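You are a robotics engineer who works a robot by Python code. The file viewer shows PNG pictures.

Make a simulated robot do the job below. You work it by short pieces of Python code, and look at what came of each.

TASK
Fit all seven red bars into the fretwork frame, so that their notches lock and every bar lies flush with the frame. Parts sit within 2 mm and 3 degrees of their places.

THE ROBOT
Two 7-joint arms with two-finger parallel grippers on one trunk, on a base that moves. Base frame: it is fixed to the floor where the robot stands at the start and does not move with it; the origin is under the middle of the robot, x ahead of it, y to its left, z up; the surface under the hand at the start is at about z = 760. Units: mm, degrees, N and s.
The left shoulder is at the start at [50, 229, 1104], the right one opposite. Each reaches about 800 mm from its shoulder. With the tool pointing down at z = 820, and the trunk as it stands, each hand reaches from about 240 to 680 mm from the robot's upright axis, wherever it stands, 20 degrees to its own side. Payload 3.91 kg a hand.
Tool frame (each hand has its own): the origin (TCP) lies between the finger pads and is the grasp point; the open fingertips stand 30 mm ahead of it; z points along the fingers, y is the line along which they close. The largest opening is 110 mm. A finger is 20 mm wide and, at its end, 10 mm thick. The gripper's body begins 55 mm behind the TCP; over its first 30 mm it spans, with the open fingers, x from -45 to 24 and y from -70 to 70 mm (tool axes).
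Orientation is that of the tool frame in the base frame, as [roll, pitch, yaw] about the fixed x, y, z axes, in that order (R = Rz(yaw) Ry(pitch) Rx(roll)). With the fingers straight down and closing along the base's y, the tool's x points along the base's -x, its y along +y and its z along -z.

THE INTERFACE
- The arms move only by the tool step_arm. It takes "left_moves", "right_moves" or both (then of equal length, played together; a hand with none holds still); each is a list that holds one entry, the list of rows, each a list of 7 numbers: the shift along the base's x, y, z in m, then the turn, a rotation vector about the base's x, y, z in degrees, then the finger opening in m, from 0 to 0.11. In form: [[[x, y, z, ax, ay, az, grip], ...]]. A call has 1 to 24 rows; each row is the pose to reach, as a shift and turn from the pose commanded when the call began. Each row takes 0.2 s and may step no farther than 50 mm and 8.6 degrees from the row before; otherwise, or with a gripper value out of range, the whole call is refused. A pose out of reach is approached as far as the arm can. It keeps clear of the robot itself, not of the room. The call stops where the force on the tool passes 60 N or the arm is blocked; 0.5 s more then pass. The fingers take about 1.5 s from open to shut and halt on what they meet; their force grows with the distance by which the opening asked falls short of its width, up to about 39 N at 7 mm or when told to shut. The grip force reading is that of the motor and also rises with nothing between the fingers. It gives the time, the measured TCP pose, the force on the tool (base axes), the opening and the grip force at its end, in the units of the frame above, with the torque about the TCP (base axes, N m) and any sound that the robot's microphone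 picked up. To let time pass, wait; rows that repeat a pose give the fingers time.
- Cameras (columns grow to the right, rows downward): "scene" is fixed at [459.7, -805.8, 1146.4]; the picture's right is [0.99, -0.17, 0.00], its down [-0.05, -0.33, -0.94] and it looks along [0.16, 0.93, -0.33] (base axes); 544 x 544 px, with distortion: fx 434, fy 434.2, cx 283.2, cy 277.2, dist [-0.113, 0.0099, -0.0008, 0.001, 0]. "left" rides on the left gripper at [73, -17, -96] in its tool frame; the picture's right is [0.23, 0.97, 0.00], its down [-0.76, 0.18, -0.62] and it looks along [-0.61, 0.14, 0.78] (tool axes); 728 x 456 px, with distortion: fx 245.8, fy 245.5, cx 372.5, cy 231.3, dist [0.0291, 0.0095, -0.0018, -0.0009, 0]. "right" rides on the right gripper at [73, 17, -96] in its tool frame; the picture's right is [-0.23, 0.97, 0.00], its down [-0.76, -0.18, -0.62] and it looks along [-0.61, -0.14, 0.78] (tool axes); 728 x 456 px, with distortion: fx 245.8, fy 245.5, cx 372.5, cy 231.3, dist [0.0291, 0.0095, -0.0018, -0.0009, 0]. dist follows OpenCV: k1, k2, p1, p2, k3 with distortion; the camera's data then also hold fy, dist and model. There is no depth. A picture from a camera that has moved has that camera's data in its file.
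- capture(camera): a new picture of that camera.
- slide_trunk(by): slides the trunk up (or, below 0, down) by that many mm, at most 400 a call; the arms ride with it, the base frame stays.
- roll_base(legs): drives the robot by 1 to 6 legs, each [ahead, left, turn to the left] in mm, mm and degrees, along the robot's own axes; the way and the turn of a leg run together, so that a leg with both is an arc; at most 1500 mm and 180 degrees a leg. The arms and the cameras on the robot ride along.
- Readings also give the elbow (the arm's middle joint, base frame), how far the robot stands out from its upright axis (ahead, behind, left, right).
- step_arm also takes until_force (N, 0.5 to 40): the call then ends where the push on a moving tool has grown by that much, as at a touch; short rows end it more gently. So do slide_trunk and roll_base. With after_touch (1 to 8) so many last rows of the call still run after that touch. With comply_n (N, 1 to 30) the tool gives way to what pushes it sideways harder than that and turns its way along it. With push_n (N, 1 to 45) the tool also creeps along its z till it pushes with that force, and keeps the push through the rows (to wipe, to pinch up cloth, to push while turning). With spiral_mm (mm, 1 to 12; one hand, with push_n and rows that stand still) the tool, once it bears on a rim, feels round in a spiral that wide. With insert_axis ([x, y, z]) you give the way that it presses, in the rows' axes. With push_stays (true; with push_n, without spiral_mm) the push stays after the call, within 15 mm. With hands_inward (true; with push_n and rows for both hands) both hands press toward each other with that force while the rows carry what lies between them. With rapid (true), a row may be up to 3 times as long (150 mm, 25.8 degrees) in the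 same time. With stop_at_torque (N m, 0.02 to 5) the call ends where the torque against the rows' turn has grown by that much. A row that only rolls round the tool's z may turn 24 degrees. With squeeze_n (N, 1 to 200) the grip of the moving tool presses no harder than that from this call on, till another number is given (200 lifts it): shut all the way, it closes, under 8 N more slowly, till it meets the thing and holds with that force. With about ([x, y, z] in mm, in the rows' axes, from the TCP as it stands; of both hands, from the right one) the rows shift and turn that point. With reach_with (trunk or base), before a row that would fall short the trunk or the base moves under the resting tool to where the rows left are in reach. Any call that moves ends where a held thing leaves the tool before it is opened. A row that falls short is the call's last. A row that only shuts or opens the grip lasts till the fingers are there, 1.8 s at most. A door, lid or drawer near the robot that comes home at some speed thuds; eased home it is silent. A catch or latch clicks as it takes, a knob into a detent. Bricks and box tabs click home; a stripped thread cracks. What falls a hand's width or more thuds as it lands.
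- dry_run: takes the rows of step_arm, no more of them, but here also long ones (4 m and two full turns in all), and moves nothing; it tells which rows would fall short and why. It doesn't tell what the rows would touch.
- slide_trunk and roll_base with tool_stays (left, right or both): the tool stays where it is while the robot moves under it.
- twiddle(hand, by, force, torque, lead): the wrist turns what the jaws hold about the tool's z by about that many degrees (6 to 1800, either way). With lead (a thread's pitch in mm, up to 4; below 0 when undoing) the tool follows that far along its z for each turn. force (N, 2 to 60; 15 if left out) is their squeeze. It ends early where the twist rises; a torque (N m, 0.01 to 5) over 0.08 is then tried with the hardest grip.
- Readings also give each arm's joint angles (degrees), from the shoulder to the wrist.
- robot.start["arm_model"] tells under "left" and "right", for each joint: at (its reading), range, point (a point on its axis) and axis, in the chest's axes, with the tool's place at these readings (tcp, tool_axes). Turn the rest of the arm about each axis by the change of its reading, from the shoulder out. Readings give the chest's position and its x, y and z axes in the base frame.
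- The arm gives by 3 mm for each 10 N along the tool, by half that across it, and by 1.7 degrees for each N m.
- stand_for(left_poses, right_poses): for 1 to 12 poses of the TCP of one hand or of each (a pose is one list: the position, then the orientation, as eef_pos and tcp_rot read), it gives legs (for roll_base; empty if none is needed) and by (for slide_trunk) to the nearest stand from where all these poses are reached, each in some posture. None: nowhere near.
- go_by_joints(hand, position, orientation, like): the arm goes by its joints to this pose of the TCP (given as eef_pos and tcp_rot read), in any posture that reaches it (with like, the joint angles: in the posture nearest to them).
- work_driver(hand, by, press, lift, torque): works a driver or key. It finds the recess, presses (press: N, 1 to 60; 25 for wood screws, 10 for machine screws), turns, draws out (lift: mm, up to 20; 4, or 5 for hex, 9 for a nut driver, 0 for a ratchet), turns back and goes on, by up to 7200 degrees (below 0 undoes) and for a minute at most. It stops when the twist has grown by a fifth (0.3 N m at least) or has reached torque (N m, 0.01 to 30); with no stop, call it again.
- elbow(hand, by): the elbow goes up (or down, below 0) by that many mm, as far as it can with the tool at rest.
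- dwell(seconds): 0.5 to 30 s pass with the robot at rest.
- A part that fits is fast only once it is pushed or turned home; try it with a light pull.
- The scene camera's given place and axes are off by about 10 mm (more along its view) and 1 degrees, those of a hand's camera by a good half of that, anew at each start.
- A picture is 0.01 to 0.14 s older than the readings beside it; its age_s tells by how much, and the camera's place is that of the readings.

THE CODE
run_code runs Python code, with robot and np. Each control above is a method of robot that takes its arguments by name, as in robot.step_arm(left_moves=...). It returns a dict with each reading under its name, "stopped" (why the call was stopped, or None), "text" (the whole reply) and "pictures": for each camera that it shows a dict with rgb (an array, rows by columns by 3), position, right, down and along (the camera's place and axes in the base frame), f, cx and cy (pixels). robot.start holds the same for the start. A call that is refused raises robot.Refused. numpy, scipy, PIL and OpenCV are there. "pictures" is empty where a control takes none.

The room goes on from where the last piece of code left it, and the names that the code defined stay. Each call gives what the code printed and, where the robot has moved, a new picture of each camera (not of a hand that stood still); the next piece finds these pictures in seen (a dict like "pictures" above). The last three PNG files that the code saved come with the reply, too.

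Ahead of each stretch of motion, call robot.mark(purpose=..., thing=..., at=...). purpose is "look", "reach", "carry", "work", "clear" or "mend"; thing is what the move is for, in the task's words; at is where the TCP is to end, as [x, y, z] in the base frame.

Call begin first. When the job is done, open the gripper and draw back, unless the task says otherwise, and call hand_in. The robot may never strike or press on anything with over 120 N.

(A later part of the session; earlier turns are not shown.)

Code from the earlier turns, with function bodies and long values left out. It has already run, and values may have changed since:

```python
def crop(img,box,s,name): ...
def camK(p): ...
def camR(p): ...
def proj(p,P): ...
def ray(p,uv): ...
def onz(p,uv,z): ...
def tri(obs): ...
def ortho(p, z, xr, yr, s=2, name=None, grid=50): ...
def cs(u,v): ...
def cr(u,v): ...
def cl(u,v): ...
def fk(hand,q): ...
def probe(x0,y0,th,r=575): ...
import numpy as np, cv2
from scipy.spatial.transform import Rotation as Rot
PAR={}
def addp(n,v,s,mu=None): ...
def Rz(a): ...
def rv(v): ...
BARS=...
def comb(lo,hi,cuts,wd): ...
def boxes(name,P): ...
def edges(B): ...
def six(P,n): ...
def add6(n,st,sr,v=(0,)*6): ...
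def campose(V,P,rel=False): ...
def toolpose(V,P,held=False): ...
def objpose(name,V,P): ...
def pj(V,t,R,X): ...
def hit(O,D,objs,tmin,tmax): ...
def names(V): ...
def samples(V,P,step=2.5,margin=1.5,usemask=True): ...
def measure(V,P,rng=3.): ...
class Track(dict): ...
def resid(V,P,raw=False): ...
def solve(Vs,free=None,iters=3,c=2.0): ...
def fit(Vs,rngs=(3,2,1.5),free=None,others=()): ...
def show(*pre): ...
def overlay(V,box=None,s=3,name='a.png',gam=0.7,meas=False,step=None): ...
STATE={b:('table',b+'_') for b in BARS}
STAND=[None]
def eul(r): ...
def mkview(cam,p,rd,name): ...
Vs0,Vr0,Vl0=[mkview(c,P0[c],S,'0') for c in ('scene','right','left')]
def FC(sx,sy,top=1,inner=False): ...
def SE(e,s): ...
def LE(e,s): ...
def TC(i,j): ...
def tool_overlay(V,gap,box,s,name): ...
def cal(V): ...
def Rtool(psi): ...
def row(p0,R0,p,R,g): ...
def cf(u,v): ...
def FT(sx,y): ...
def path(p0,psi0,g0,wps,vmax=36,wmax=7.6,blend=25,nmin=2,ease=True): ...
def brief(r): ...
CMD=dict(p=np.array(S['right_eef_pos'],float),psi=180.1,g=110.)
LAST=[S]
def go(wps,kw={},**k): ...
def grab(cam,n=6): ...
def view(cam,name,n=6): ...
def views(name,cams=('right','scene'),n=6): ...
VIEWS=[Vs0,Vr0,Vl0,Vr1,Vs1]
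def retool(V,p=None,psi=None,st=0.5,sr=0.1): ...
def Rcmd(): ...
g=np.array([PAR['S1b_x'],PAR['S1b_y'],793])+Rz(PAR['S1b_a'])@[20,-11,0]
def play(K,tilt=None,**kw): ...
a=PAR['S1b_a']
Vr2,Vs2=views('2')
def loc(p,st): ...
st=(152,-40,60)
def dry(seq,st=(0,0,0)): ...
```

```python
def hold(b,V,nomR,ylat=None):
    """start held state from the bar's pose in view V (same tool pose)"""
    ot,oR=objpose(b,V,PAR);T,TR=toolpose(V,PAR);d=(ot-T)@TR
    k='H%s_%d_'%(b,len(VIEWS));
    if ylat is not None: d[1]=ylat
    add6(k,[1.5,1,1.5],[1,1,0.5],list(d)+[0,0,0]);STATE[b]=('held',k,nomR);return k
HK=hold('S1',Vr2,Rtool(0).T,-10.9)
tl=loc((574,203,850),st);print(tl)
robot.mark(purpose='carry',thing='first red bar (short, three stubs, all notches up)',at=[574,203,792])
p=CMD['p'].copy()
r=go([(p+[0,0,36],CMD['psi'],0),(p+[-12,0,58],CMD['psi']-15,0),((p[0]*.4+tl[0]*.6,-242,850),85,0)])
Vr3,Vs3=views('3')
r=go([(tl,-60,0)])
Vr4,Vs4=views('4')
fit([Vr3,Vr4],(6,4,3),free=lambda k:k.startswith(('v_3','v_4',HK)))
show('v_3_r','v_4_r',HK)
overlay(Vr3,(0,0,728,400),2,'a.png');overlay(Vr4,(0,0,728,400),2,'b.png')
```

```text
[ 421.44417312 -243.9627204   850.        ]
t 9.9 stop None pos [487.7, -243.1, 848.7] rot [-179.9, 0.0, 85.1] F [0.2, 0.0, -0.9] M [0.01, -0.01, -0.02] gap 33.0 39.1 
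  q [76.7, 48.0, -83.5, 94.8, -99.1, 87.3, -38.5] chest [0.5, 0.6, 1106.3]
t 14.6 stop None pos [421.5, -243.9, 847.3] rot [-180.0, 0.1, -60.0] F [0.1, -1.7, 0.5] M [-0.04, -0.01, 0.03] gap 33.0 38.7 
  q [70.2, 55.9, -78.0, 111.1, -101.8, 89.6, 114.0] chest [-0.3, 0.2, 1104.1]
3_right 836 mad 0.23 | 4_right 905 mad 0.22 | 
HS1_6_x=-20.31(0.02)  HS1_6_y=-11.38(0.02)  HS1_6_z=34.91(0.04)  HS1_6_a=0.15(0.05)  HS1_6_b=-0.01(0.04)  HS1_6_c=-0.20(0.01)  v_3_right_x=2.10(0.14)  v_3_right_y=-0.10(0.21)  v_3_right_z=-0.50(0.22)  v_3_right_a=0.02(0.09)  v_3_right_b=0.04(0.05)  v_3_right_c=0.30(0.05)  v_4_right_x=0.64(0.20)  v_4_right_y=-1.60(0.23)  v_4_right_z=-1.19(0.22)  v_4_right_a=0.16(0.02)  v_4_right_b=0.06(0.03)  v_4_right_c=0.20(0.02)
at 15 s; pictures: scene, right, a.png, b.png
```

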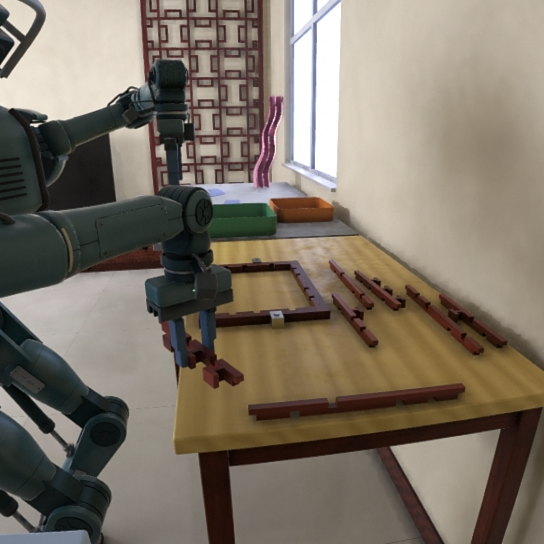

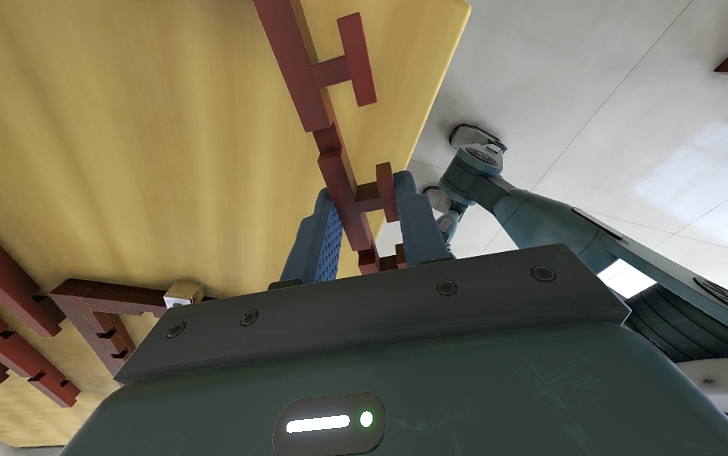

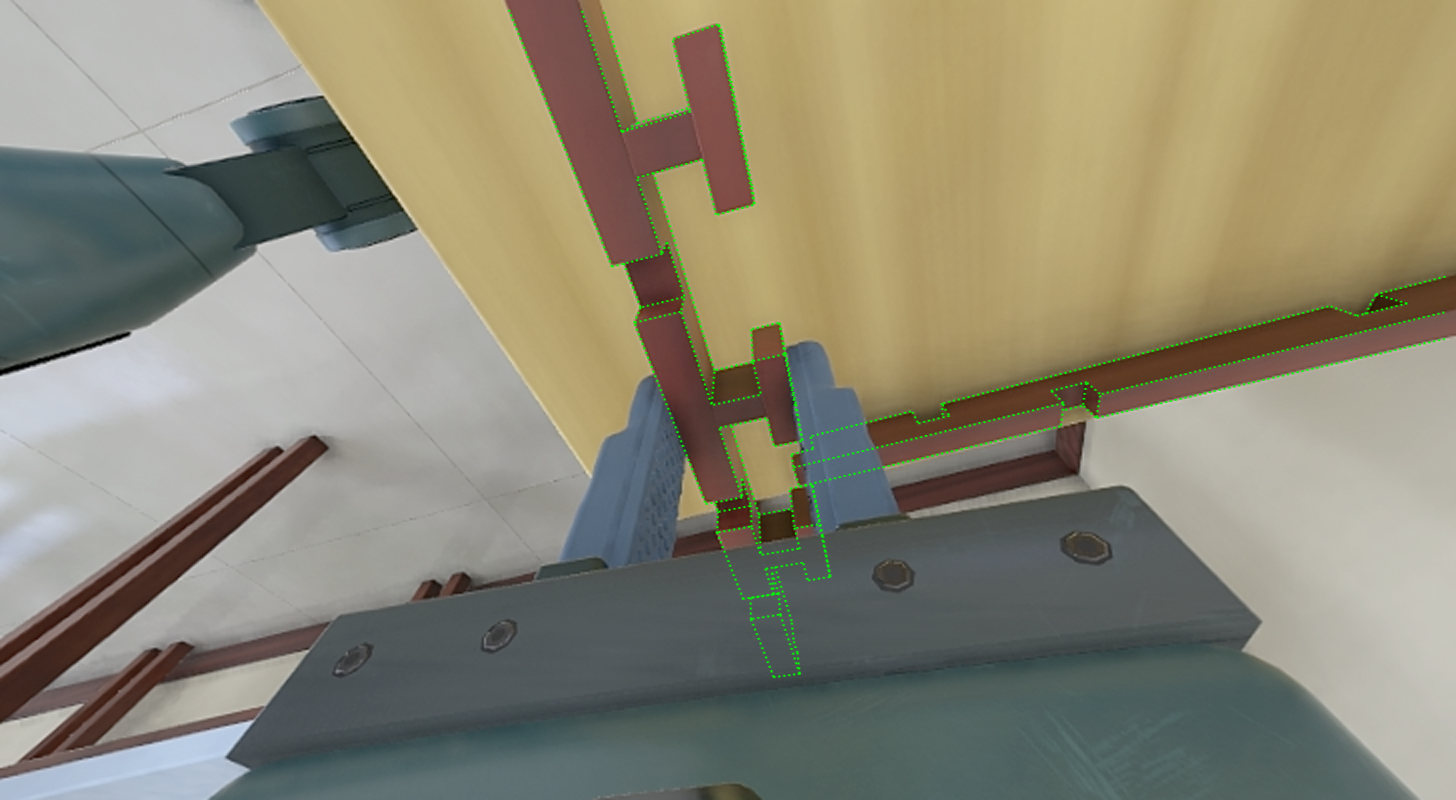

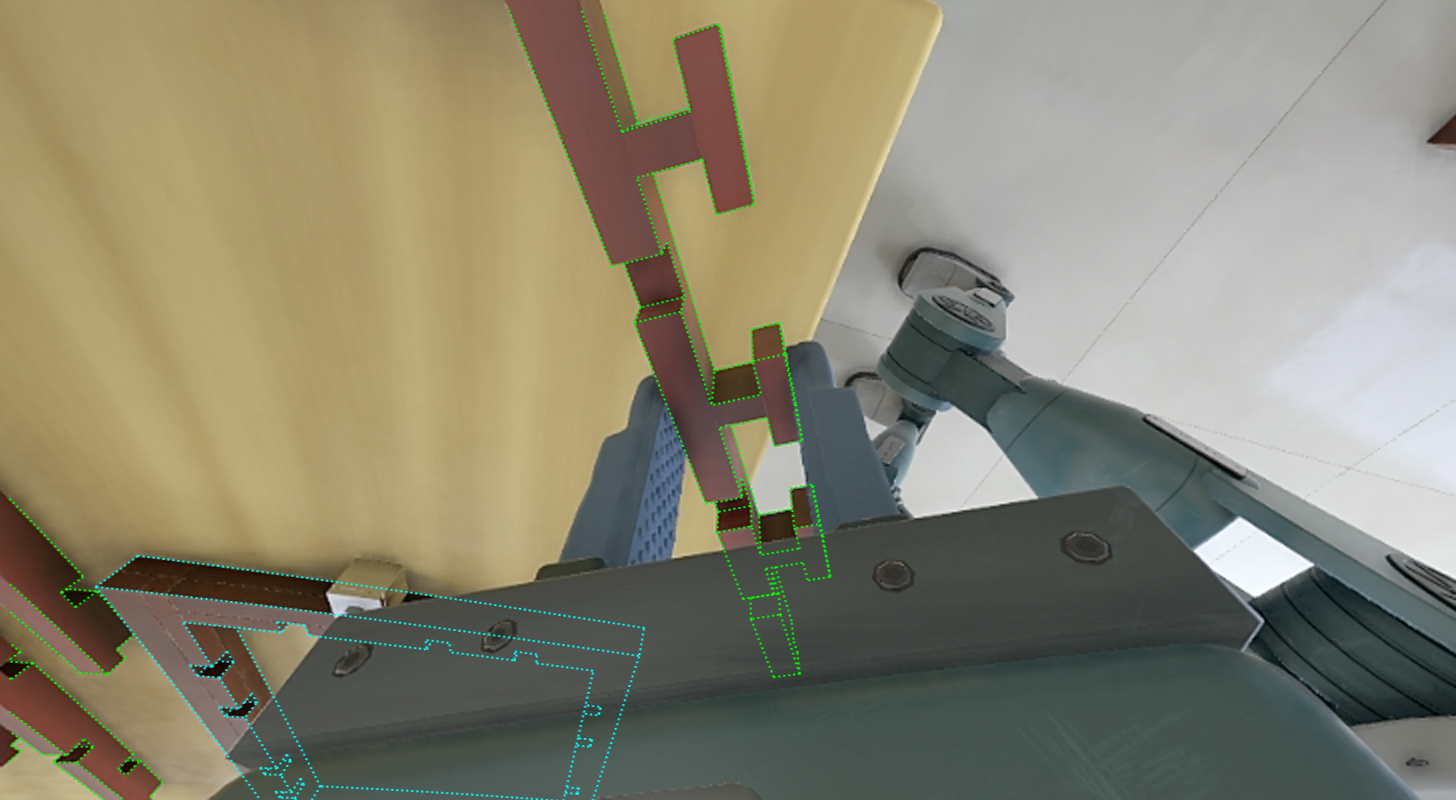

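```python
VIEWS+= [Vr3,Vr4]
fit(VIEWS,(2,1.5))
show('cam_r','bias',HK);show('v_0_r','v_1_r','v_2_r','v_3_r','v_4_r');show('F','h','dh','w','nw','s','a','fw','t','zt','X','Y','S4_')
th=np.radians(st[2]);Vm=np.array([[np.sin(th),-(1-np.cos(th))],[1-np.cos(th),np.sin(th)]])/th
al=np.linalg.solve(Vm,st[:2]);print(al)
r=robot.roll_base(legs=[[float(al[0]),float(al[1]),60.]]);LAST[0]=r;print(r['text'])
```

```text
0_scene 1241 mad 0.15 | 0_right 989 mad 0.20 | 0_left 1134 mad 0.22 | 1_right 709 mad 0.22 | 1_scene 212 mad 0.18 | 2_right 915 mad 0.29 | 3_right 836 mad 0.20 | 4_right 902 mad 0.18 | 
cam_right_x=2.11(0.25)  cam_right_y=3.20(0.30)  cam_right_z=-1.74(0.48)  cam_right_a=0.31(0.05)  cam_right_b=0.43(0.06)  cam_right_c=0.29(0.07)  bias_scene=0.22(0.02)  bias_left=0.35(0.03)  bias_right=0.18(0.01)  HS1_6_x=-19.65(0.24)  HS1_6_y=-10.80(0.20)  HS1_6_z=33.99(0.50)  HS1_6_a=0.33(0.07)  HS1_6_b=-0.20(0.08)  HS1_6_c=-0.28(0.08)
v_0_right_x=-0.62(0.32)  v_0_right_y=0.69(0.29)  v_0_right_z=-0.50(0.43)  v_0_right_a=0.05(0.05)  v_0_right_b=-0.07(0.06)  v_0_right_c=-0.06(0.05)  v_1_right_x=0.27(0.27)  v_1_right_y=0.09(0.26)  v_1_right_z=0.68(0.25)  v_1_right_a=-0.02(0.05)  v_1_right_b=0.04(0.05)  v_1_right_c=0.04(0.05)  v_2_right_x=-0.14(0.30)  v_2_right_y=-0.45(0.28)  v_2_right_z=0.87(0.28)  v_2_right_a=-0.04(0.05)  v_2_right_b=0.17(0.06)  v_2_right_c=-0.27(0.05)  v_3_right_x=0.71(0.35)  v_3_right_y=-0.02(0.37)  v_3_right_z=-0.18(0.31)  v_3_right_a=-0.02(0.09)  v_3_right_b=0.03(0.07)  v_3_right_c=0.19(0.06)  v_4_right_x=-0.09(0.36)  v_4_right_y=-0.31(0.38)  v_4_right_z=-0.79(0.32)  v_4_right_a=0.08(0.05)  v_4_right_b=0.06(0.06)  v_4_right_c=0.11(0.05)
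h=19.81(0.06)  dh=0.10(0.04)  w=11.81(0.03)  nw=13.20(0.04)  sw=13.01(0.08)  ax=108.03(0.20)  ay=150.11(0.29)  sd=10.59(0.06)  fw=25.53(0.06)  ten=9.68(0.07)  sh=0.62(0.11)  X1=-66.02(0.15)  X2=-15.98(0.07)  X3=57.81(0.12)  Y1=-95.83(0.21)  Y2=-41.89(0.12)  Y3=57.99(0.18)  Y4=107.89(0.28)  tt=8.32(0.03)  ts=7.57(0.04)  zt=758.67(0.60)  Fx=553.06(0.58)  Fy=156.13(0.78)  Fa=-0.03(0.07)  S4_x=959.47(1.00)  S4_y=-93.39(0.79)  S4_a=89.82(0.12)
[ 116.90480066 -115.86300118]
clock: 17.6
left_eef_pos: [210.0, 369.3, 1054.4]
left_tcp_rot: [179.9, 0.0, -120.5]
left_contact_force: [0.3, -0.1, -0.4]
left_wrist_torque: [0.01, 0.0, -0.02]
left_finger_gap: 109.9
left_gripper_force: 0.0
left_joint angles: [110.9, 44.4, -87.9, 113.2, -69.5, 99.2, -109.2]
left_elbow: [-82.0, 408.8, 1189.4]
right_eef_pos: [576.2, 196.9, 847.6]
right_tcp_rot: [-179.9, 0.0, -0.5]
right_contact_force: [-0.1, 0.1, -1.2]
right_wrist_torque: [-0.02, -0.01, -0.01]
right_finger_gap: 33.0
right_gripper_force: 38.9
right_joint angles: [70.3, 55.9, -78.0, 111.0, -101.7, 89.6, 113.8]
right_elbow: [677.3, -85.7, 1045.5]
trunk travel left (down, up): [-324.0, 179.0]
robot x, y, heading: [153.8, -46.9, 59.5]
stands out: [483.0, 295.0, 491.0, 541.0]
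chest position: [151.7, -43.2, 1104.3]
chest axes: [[0.5084, 0.8611, 0.0001], [-0.8611, 0.5084, 0.0002], [0.0001, -0.0002, 1.0]]
at 18 s; pictures: scene, right, left
```

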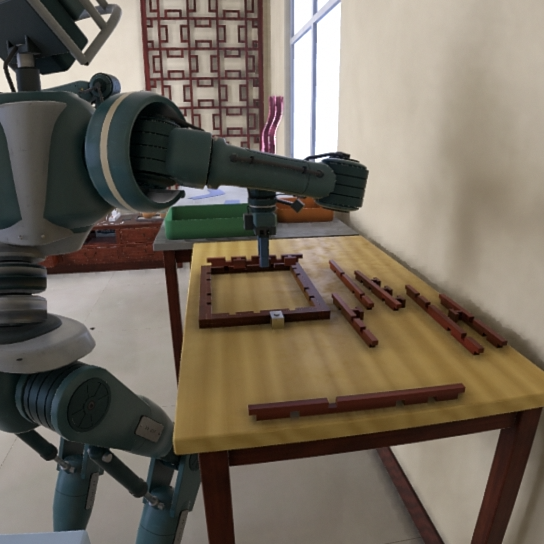

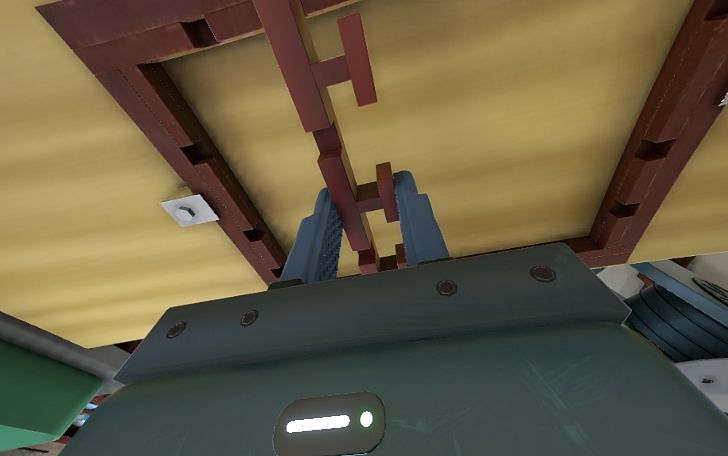

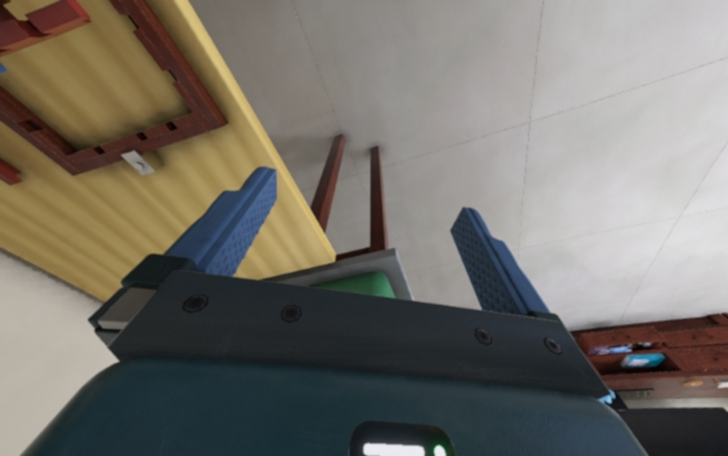

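```python
hd=np.degrees(np.arctan2(0.8611,0.5084))
CMD['p']=Rz(hd)@CMD['p']+[151.7,-43.2,0];CMD['psi']+=hd;print(CMD)
add6('st1_',[3,3,1],[0.1,0.1,0.4]);STAND[0]='st1_'
Vr5,Vs5=views('5')
Vs5['skip']=[n for n in names(Vs5) if n!='S1']
fit([Vr5],(8,5,3),free=lambda k:k.startswith(('v_5','st1')))
VIEWS+=[Vr5,Vs5]
fit(VIEWS,(2,1.5))
def target(b):
    kind,slot=BARS[b][:2];c=np.array([0,PAR[slot],0]) if kind=='S' else np.array([PAR[slot],0,0])
    return np.array([PAR['Fx'],PAR['Fy'],PAR['zt']])+Rz(PAR['Fa'])@c,Rz(PAR['Fa'])
def err(b,V):
    ot,oR=objpose(b,V,PAR);t,R=target(b);e=Rot.from_matrix(oR@R.T).as_rotvec(degrees=True)
    print(b,'offset',np.round(ot-t,2),'rot',np.round(e,3));return ot-t,e
show('cam_r','bias',HK);show('st1','v_5_r');show('F','h','dh','w','nw','s','a','fw','t','zt','X','Y','S4_')
err('S1',Vr5)
overlay(Vr5,(0,0,728,300),2,'a.png');overlay(Vs5,(190,230,350,340),8,'b.png')
```

```text
{'p': array([576.04620325, 195.67925776, 850.        ]), 'psi': np.float64(-0.5579259935336793), 'g': np.float64(0.0), 'tilt': array([0., 0.])}
5_right 1267 mad 0.18 | 
0_scene 1239 mad 0.15 | 0_right 992 mad 0.19 | 0_left 1134 mad 0.22 | 1_right 705 mad 0.23 | 1_scene 215 mad 0.17 | 2_right 913 mad 0.31 | 3_right 836 mad 0.20 | 4_right 900 mad 0.17 | 5_right 1275 mad 0.19 | 5_scene 50 mad 0.36 | 
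cam_right_x=2.12(0.24)  cam_right_y=3.20(0.30)  cam_right_z=-1.75(0.47)  cam_right_a=0.31(0.05)  cam_right_b=0.44(0.06)  cam_right_c=0.28(0.07)  bias_scene=0.22(0.02)  bias_left=0.36(0.03)  bias_right=0.18(0.01)  HS1_6_x=-19.79(0.24)  HS1_6_y=-10.79(0.20)  HS1_6_z=34.01(0.50)  HS1_6_a=0.30(0.06)  HS1_6_b=-0.25(0.07)  HS1_6_c=-0.30(0.08)
st1_x=0.10(0.85)  st1_y=0.68(0.97)  st1_z=-0.82(0.49)  st1_a=-0.05(0.07)  st1_b=0.05(0.08)  st1_c=0.24(0.11)  v_5_right_x=0.00(0.49)  v_5_right_y=0.02(0.49)  v_5_right_z=-0.20(0.45)  v_5_right_a=-0.05(0.07)  v_5_right_b=0.05(0.08)  v_5_right_c=0.01(0.10)
h=19.77(0.05)  dh=0.06(0.04)  w=11.84(0.03)  nw=13.20(0.04)  sw=13.04(0.04)  ax=107.93(0.20)  ay=149.97(0.27)  sd=10.58(0.04)  fw=25.58(0.05)  ten=9.81(0.07)  sh=0.54(0.11)  X1=-65.91(0.13)  X2=-15.90(0.06)  X3=57.89(0.11)  Y1=-95.74(0.20)  Y2=-41.89(0.11)  Y3=57.96(0.17)  Y4=108.04(0.21)  tt=8.34(0.03)  ts=7.58(0.03)  zt=758.80(0.59)  Fx=552.98(0.56)  Fy=155.93(0.75)  Fa=-0.04(0.07)  S4_x=959.30(0.96)  S4_y=-93.51(0.78)  S4_a=89.83(0.12)  st1_x=0.10(0.85)  st1_y=0.68(0.97)  st1_z=-0.82(0.49)  st1_a=-0.05(0.07)  st1_b=0.05(0.08)  st1_c=0.24(0.11)
S1 offset [ 3.2  -6.5  56.11] rot [0.201 0.351 0.037]
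at 18 s; pictures: a.png, b.png
```

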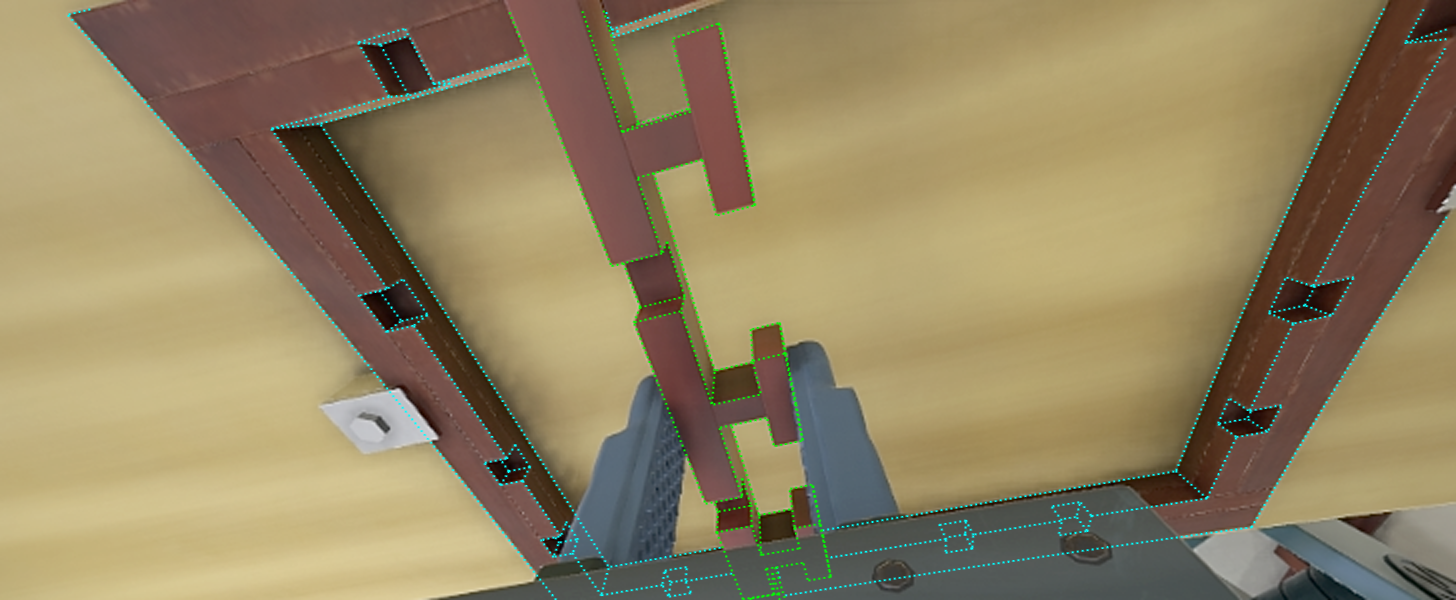

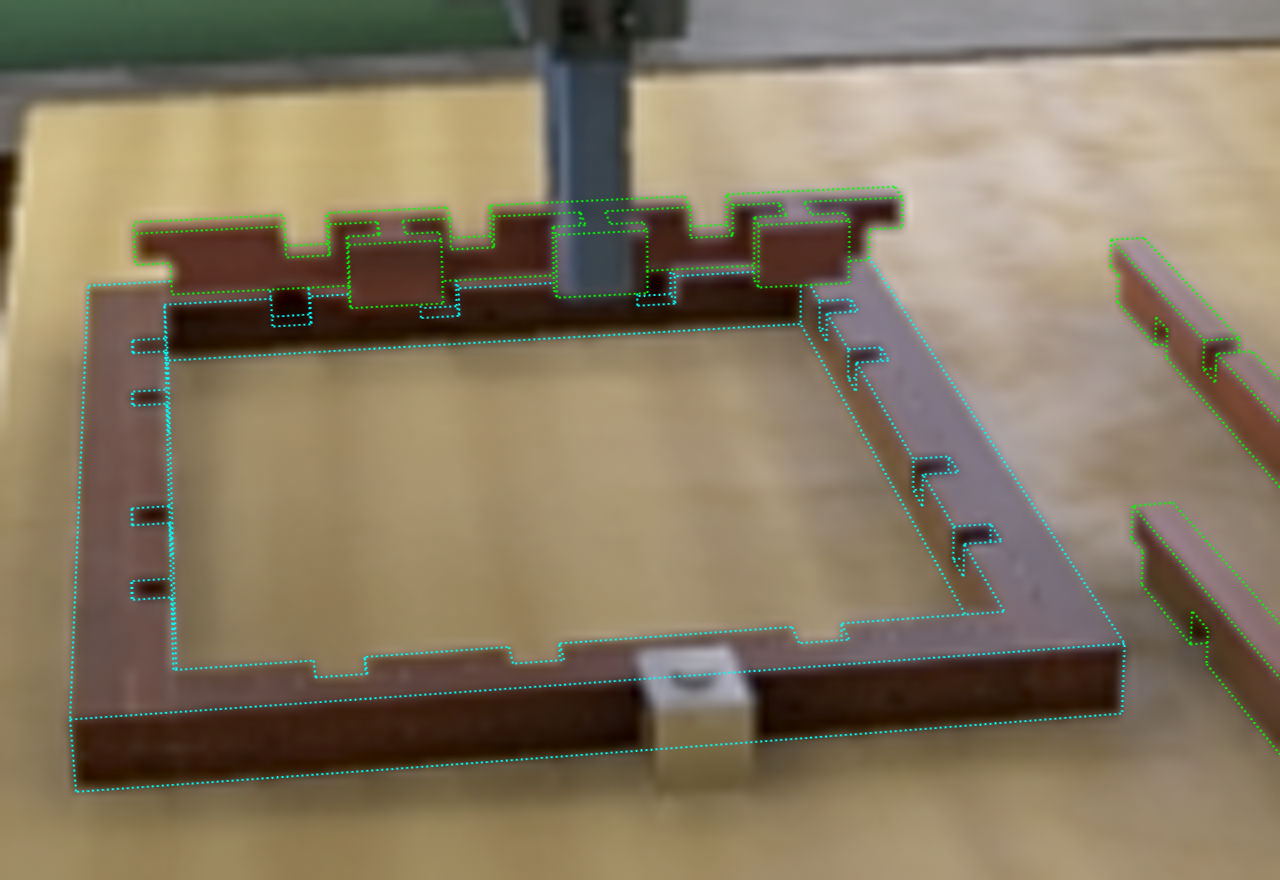

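```python
def aim(b,V,dz,gt=1.0):
    ot,oR=objpose(b,V,PAR);t,R=target(b);T,TR=toolpose(V,PAR)
    e=-Rot.from_matrix(oR@R.T).as_rotvec(degrees=True);e[:2]*=gt
    Tn=t+[0,0,dz]+rv(e)@(T-ot)
    return CMD['p']+Tn-T,CMD['psi']+e[2],CMD['tilt']+e[:2]
NV=[5]
def look(b=None,rngs=(5,3,2,1.5),extra=(),st=1.0,sr=0.25,scene=False):
    NV[0]+=1;nm=str(NV[0]);Vs=views(nm,('right','scene') if scene else ('right',));V=Vs[0];retool(V,st=st,sr=sr)
    pre=('v_%s_'%nm,)+tuple(extra)
    if b and STATE[b][0]=='held':
        old=STATE[b][1];k='H%s_v%s_'%(b,nm);add6(k,1,1,[PAR[old+c] for c in 'xyzabc']);STATE[b]=('held',k,STATE[b][2])
        for W in Vs: W['state']=dict(STATE)
    if b: pre+=(STATE[b][1],)
    if scene: Vs[1]['skip']=[n for n in names(V) if n!=b]
    fit([V],rngs,free=lambda k:k.startswith(pre))
    show(*[p+'r' if p.startswith('v_') else p for p in pre])
    return Vs if scene else V
p,a,tl=aim('S1',Vr5,24,0.8);print(p,a,tl)
r=go([(p+[0,0,6],a,0),(p,a,0)],dict(tilt=tl),vmax=18)
V=look('S1');err('S1',V)
overlay(V,(0,0,728,300),2,'a.png')
```

```text
[572.6736414  202.26171969 818.01671477] -0.5947033818877866 [-0.16093971 -0.28085141]
t 18.9 stop None pos [572.2, 203.2, 815.3] rot [179.9, -0.3, -0.4] F [-0.3, 0.5, -1.0] M [0.01, 0.01, -0.01] gap 33.0 39.0 
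  q [67.2, 53.7, -79.9, 108.6, -105.6, 86.5, 114.1] chest [151.8, -43.0, 1104.3]
6_right 1163 mad 0.21 | 
v_6_right_x=0.06(0.03)  v_6_right_y=-0.14(0.05)  v_6_right_z=-0.96(0.03)  v_6_right_a=0.05(0.01)  v_6_right_b=-0.04(0.02)  v_6_right_c=-0.02(0.01)  HS1_v6_x=-19.88(0.03)  HS1_v6_y=-10.84(0.03)  HS1_v6_z=34.11(0.05)  HS1_v6_a=0.41(0.09)  HS1_v6_b=-0.40(0.05)  HS1_v6_c=-0.26(0.02)
S1 offset [-2.000e-02 -8.000e-02  2.313e+01] rot [ 0.248  0.128 -0.074]
at 19 s; pictures: scene, right, a.png
```

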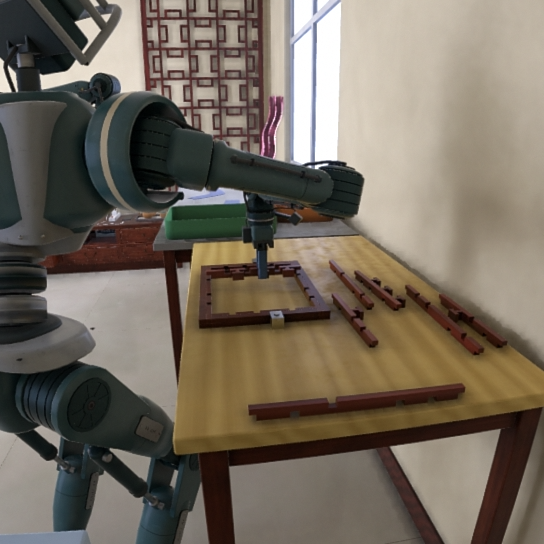

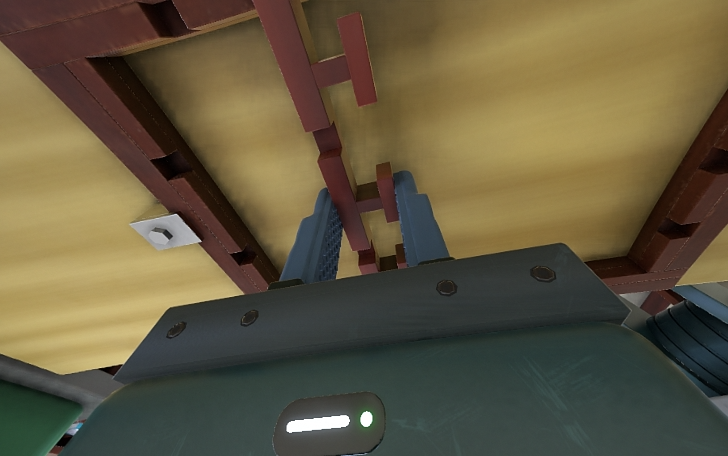

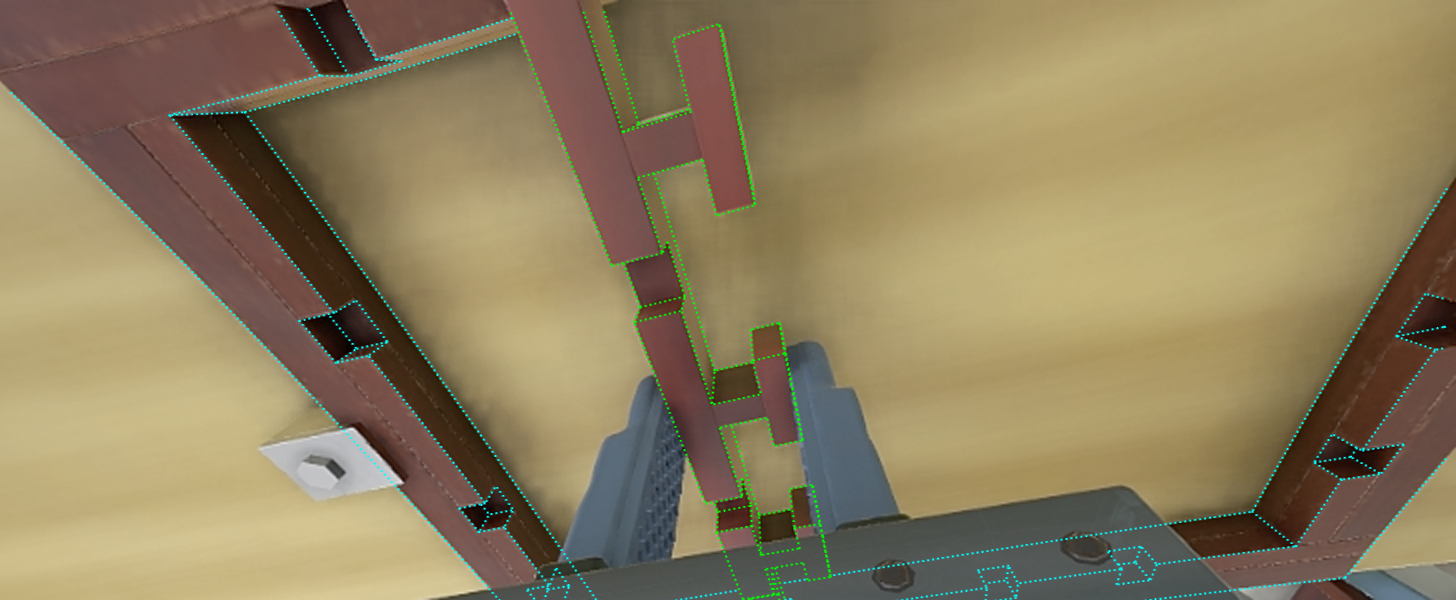

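```python
np.set_printoptions(suppress=True)
def insert(b,V,f=6,over=2.0,step=3.0):
    p,a,tl=aim(b,V,-over,0);z0=CMD['p'][2];zr=LAST[0]['right_eef_pos'][2]
    n=int(np.ceil((z0-1-p[2])/step));zs=np.linspace(z0-1,p[2],n+1)
    robot.mark(purpose='work',thing='red bar, pressed into its notches in the fretwork frame',at=[float(v) for v in p+[0,0,over]])
    r=play(np.array([[p[0],p[1],z,a,0] for z in zs]),until_force=f)
    if r['stopped']: CMD['p'][2]=z0+r['right_eef_pos'][2]-zr
    return r
V6=V;VIEWS.append(V6)
r=insert('S1',V)
V=look('S1');err('S1',V)
overlay(V,(0,0,728,300),2,'a.png')
crop(grab('scene')['rgb'],(190,230,350,340),8,'b.png')
```

```text
t 21.3 stop None pos [572.3, 203.4, 791.4] rot [-180.0, -0.1, -0.4] F [0.5, -0.1, 1.3] M [0.02, 0.16, 0.02] gap 33.0 38.7 
  q [64.8, 53.1, -80.8, 106.8, -107.7, 83.7, 113.4] chest [151.6, -43.1, 1104.3]
7_right 1068 mad 0.32 | 
v_7_right_x=0.57(0.02)  v_7_right_y=0.02(0.04)  v_7_right_z=0.83(0.03)  v_7_right_a=0.11(0.01)  v_7_right_b=0.07(0.03)  v_7_right_c=-0.07(0.01)  HS1_v7_x=-19.63(0.06)  HS1_v7_y=-10.73(0.05)  HS1_v7_z=33.88(0.07)  HS1_v7_a=0.41(0.13)  HS1_v7_b=-0.30(0.09)  HS1_v7_c=-0.20(0.03)
S1 offset [0.67 0.09 0.07] rot [ 0.306  0.141 -0.106]
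at 21 s; pictures: scene, right, a.png, b.png
```

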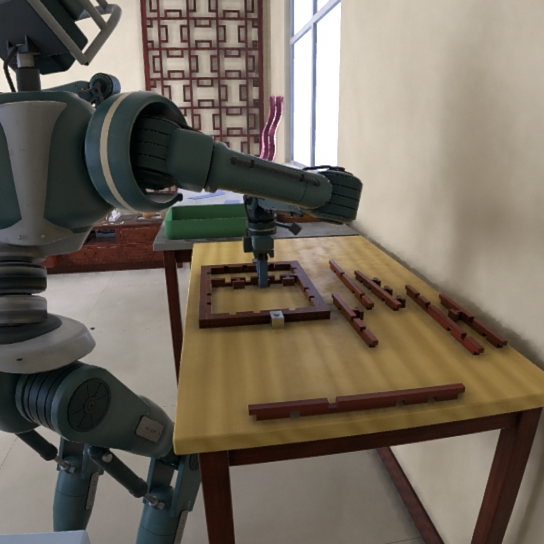

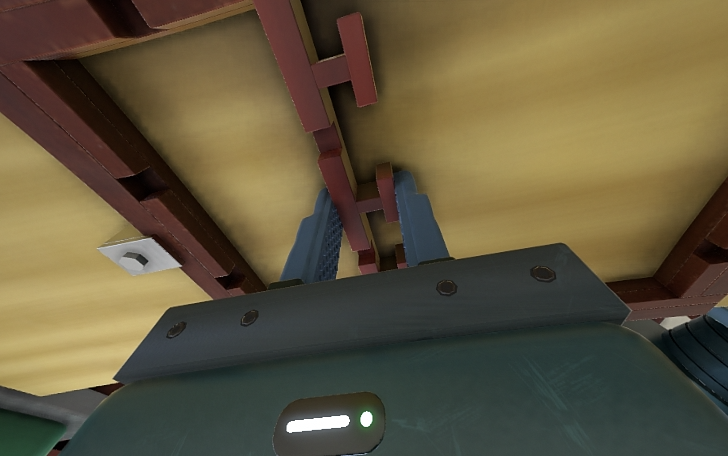

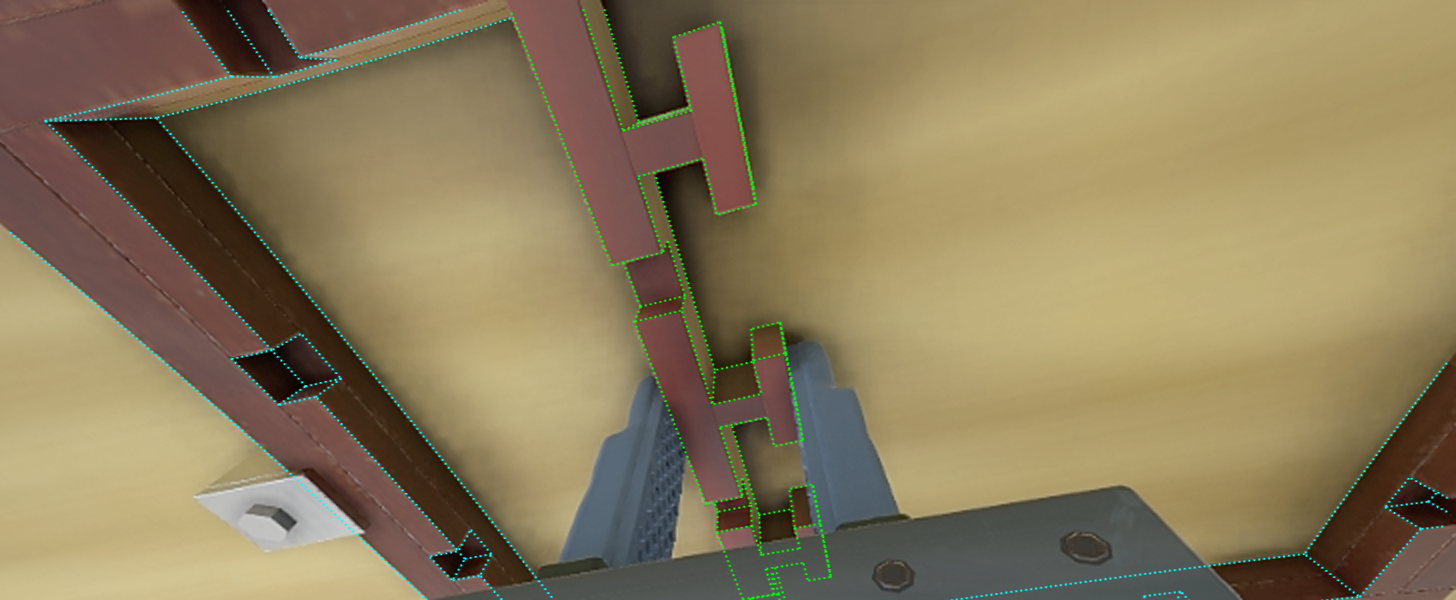

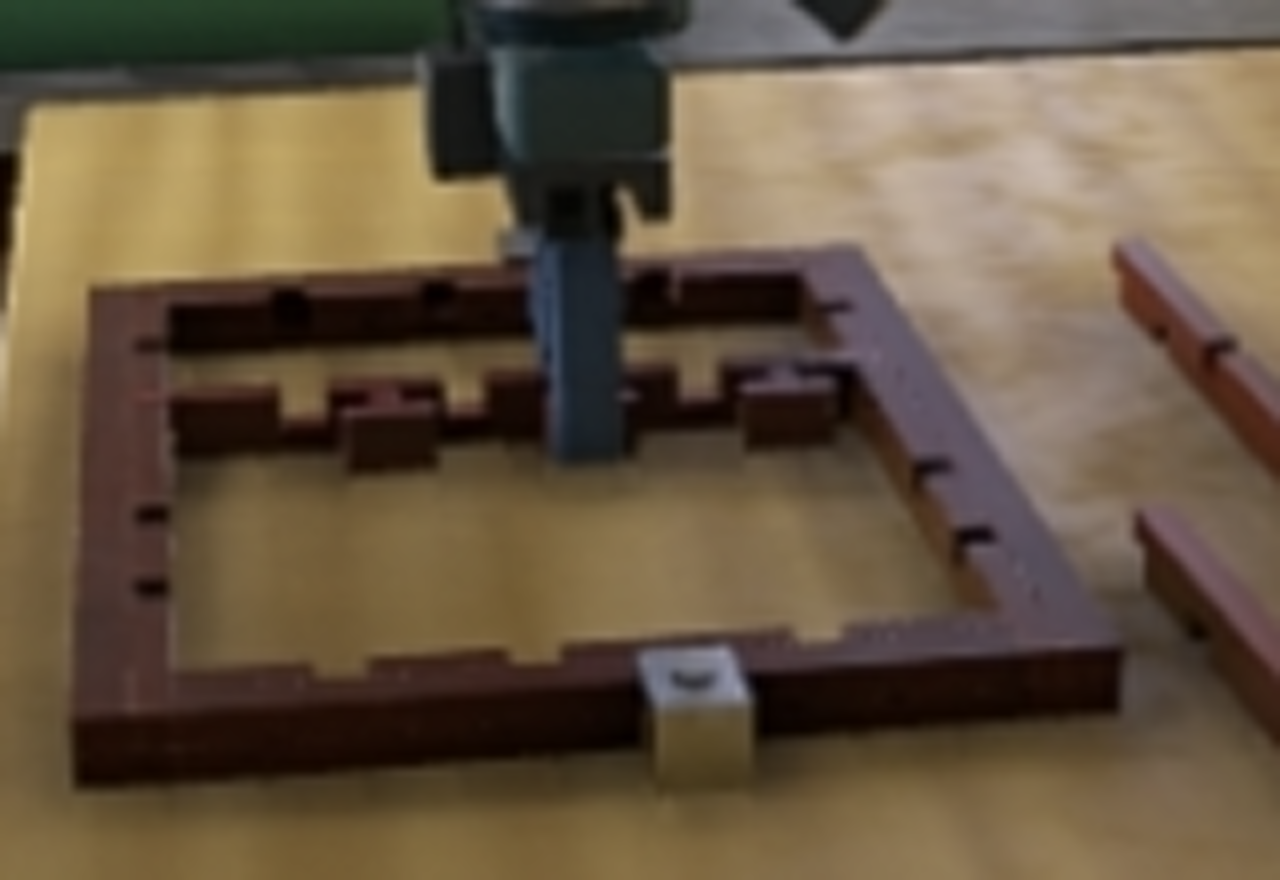

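```python
def edge_res(V,minn=6):
    r=resid(V,PAR,True);i=0
    for n,d in V['meas'].items():
        m=len(d['s']);rr=r[i:i+m];i+=m
        if m==0: continue
        f=boxes(n,PAR).ravel();u,inv=np.unique(d['E'],axis=0,return_inverse=True);inv=inv.ravel()
        for k,e in enumerate(u):
            q=inv==k
            if q.sum()>=minn: print(n,np.round(f[e[:3]]),np.round(f[e[3:6]]),q.sum(),'sil %.1f'%np.abs(d['sil'][q]).mean(),'res %.2f sd %.2f'%(np.median(rr[q]*d['pol'][q]),rr[q].std()),'sig %.2f'%np.median(d['sig'][q]),np.round(d['m'][q].mean(0)))
V7=V
edge_res(V7)
overlay(V7,(230,0,440,280),5,'a.png',meas=False,step=2)
crop(grab('left')['rgb'],(0,0,260,200),5,'b.png')
```

```text
F [-134. -176.   20.] [-134.  176.   20.] 16 sil 1.0 res 0.25 sd 0.86 sig 0.32 [672. 317.]
F [-134.  176.   20.] [134. 176.  20.] 91 sil 1.0 res 0.09 sd 0.10 sig 0.61 [ 98. 196.]
F [108.  64.  20.] [108. 102.  20.] 31 sil 0.0 res -0.18 sd 0.11 sig 0.42 [195.  15.]
F [108. 102.  20.] [119. 102.  20.] 11 sil 0.0 res -0.42 sd 0.15 sig 0.29 [142.  16.]
F [108. 102.  10.] [108. 115.  10.] 9 sil 0.0 res -0.07 sd 0.08 sig 0.28 [149.  35.]
F [108. 115.  20.] [119. 115.  20.] 16 sil 0.0 res -0.10 sd 0.20 sig 0.40 [102.  21.]
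F [108. 115.  20.] [108. 150.  20.] 30 sil 0.0 res 0.16 sd 0.53 sig 0.55 [76. 48.]
F [108. 115.  10.] [108. 115.  20.] 8 sil 0.0 res 0.18 sd 0.15 sig 0.27 [126.  38.]
F [ 108. -150.    0.] [108. 150.   0.] 35 sil 1.0 res -1.43 sd 0.17 sig 2.44 [170.  35.]
F [ -72. -150.   10.] [ -72. -150.   20.] 7 sil 0.0 res 0.01 sd 0.07 sig 0.35 [702. 259.]
F [ -72. -150.   10.] [ -59. -150.   10.] 6 sil 0.0 res -0.19 sd 0.22 sig 0.43 [699. 245.]
F [ -59. -150.   10.] [ -59. -150.   20.] 8 sil 0.0 res -0.05 sd 0.14 sig 0.32 [714. 244.]
F [-22. 161.  20.] [ -9. 161.  20.] 6 sil 0.0 res -0.10 sd 0.09 sig 0.26 [220. 284.]
F [ -9. 150.  20.] [ 51. 150.  20.] 41 sil 0.0 res -0.15 sd 0.16 sig 0.48 [193. 236.]
F [ 51. 161.  20.] [ 64. 161.  20.] 12 sil 0.0 res -0.06 sd 0.09 sig 0.30 [127. 190.]
F [ 51. 150.  10.] [ 64. 150.  10.] 8 sil 0.0 res 0.47 sd 0.18 sig 0.62 [162. 179.]
F [ 64. 150.  20.] [108. 150.  20.] 63 sil 0.0 res -0.28 sd 0.40 sig 0.65 [ 80. 118.]
F [ 64. 150.  20.] [ 64. 161.  20.] 8 sil 0.0 res -0.24 sd 0.21 sig 0.27 [125. 177.]
F [ 64. 150.  10.] [ 64. 150.  20.] 6 sil 0.0 res -0.24 sd 0.07 sig 0.28 [143. 170.]
F [-108.  150.    0.] [108. 150.   0.] 118 sil 1.0 res 0.22 sd 0.19 sig 1.93 [173. 172.]
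F [-108. -150.    0.] [ 108. -150.    0.] 47 sil 1.0 res 0.07 sd 0.08 sig 1.23 [687. 228.]
F [-108. -150.    0.] [-108.  150.    0.] 18 sil 1.0 res -0.25 sd 0.12 sig 0.89 [629. 279.]
F [-108. -150.   20.] [ -72. -150.   20.] 18 sil 0.0 res -0.34 sd 0.23 sig 0.40 [695. 281.]
F [-108. -150.   20.] [-108. -102.   20.] 19 sil 0.0 res 0.01 sd 0.12 sig 0.35 [652. 301.]
S1 [-22.  -6.  20.] [-22.   6.  20.] 6 sil 0.0 res -0.00 sd 0.09 sig 0.27 [367. 264.]
S1 [-9. -6. 20.] [-9.  6. 20.] 7 sil 0.1 res 0.27 sd 0.43 sig 0.27 [361. 250.]
S1 [-9. -6. 20.] [17. -6. 20.] 11 sil 0.0 res -0.06 sd 0.05 sig 0.36 [364. 227.]
S1 [-9.  6. 20.] [51.  6. 20.] 18 sil 1.0 res -0.04 sd 0.13 sig 0.37 [333. 201.]
S1 [51. -6. 10.] [64. -6. 10.] 10 sil 0.0 res -0.12 sd 0.07 sig 0.34 [338. 135.]
S1 [51. -6. 20.] [51.  6. 20.] 9 sil 0.0 res -0.41 sd 0.44 sig 0.44 [328. 158.]
S1 [51.  6. 10.] [64.  6. 10.] 9 sil 1.0 res 0.14 sd 0.10 sig 0.30 [316. 142.]
S1 [64. -6. 20.] [64.  6. 20.] 10 sil 0.2 res 0.42 sd 0.33 sig 0.32 [318. 129.]
S1 [64. -6. 20.] [79. -6. 20.] 12 sil 0.0 res 0.08 sd 0.07 sig 0.35 [325. 108.]
S1 [64.  6. 20.] [118.   6.  20.] 52 sil 1.0 res 0.08 sd 0.29 sig 0.61 [280.  69.]
S1 [-37.  -6.   0.] [17. -6.  0.] 11 sil 1.0 res -1.58 sd 0.12 sig 1.80 [372. 229.]
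S1 [-27. -19.   0.] [-27. -19.  20.] 7 sil 0.6 res 0.62 sd 0.64 sig 0.34 [396. 254.]
S1 [ 17. -19.  20.] [17. -6. 20.] 9 sil 0.8 res 0.85 sd 0.14 sig 0.43 [371. 210.]
S1 [25. -6. 20.] [51. -6. 20.] 17 sil 0.0 res 0.09 sd 0.28 sig 0.37 [347. 176.]
S1 [25. -6.  0.] [79. -6.  0.] 20 sil 1.0 res -1.53 sd 0.13 sig 2.16 [343. 133.]
S1 [ 25. -19.  20.] [25. -6. 20.] 9 sil 0.0 res -0.10 sd 0.08 sig 0.37 [368. 199.]
S1 [ 25. -19.  20.] [ 35. -19.  20.] 6 sil 0.0 res 0.41 sd 0.21 sig 0.28 [378. 188.]
S1 [ 79. -19.  20.] [79. -6. 20.] 13 sil 0.8 res 0.55 sd 0.45 sig 0.48 [335.  83.]
S1 [87. -6. 20.] [118.  -6.  20.] 20 sil 0.0 res 0.22 sd 0.09 sig 0.40 [299.  29.]
S1 [87. -6.  0.] [107.  -6.   0.] 9 sil 1.0 res -1.35 sd 0.12 sig 1.63 [309.  24.]
S1 [ 87. -19.  20.] [ 97. -19.  20.] 14 sil 1.0 res 0.80 sd 0.13 sig 0.55 [342.  36.]
S1 [ 87. -19.   0.] [87. -6.  0.] 11 sil 1.0 res 1.00 sd 0.08 sig 1.08 [333.  58.]
S1 [ 69. -19.  20.] [ 79. -19.  20.] 11 sil 1.0 res 0.77 sd 0.12 sig 0.52 [355.  93.]
S1 [ 69. -28.  20.] [ 69. -19.  20.] 7 sil 1.0 res 0.83 sd 0.15 sig 0.33 [367. 103.]
S1 [ 69. -28.   0.] [ 97. -28.   0.] 31 sil 1.0 res 0.62 sd 0.14 sig 1.57 [368.  54.]
at 21 s; pictures: a.png, b.png
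```

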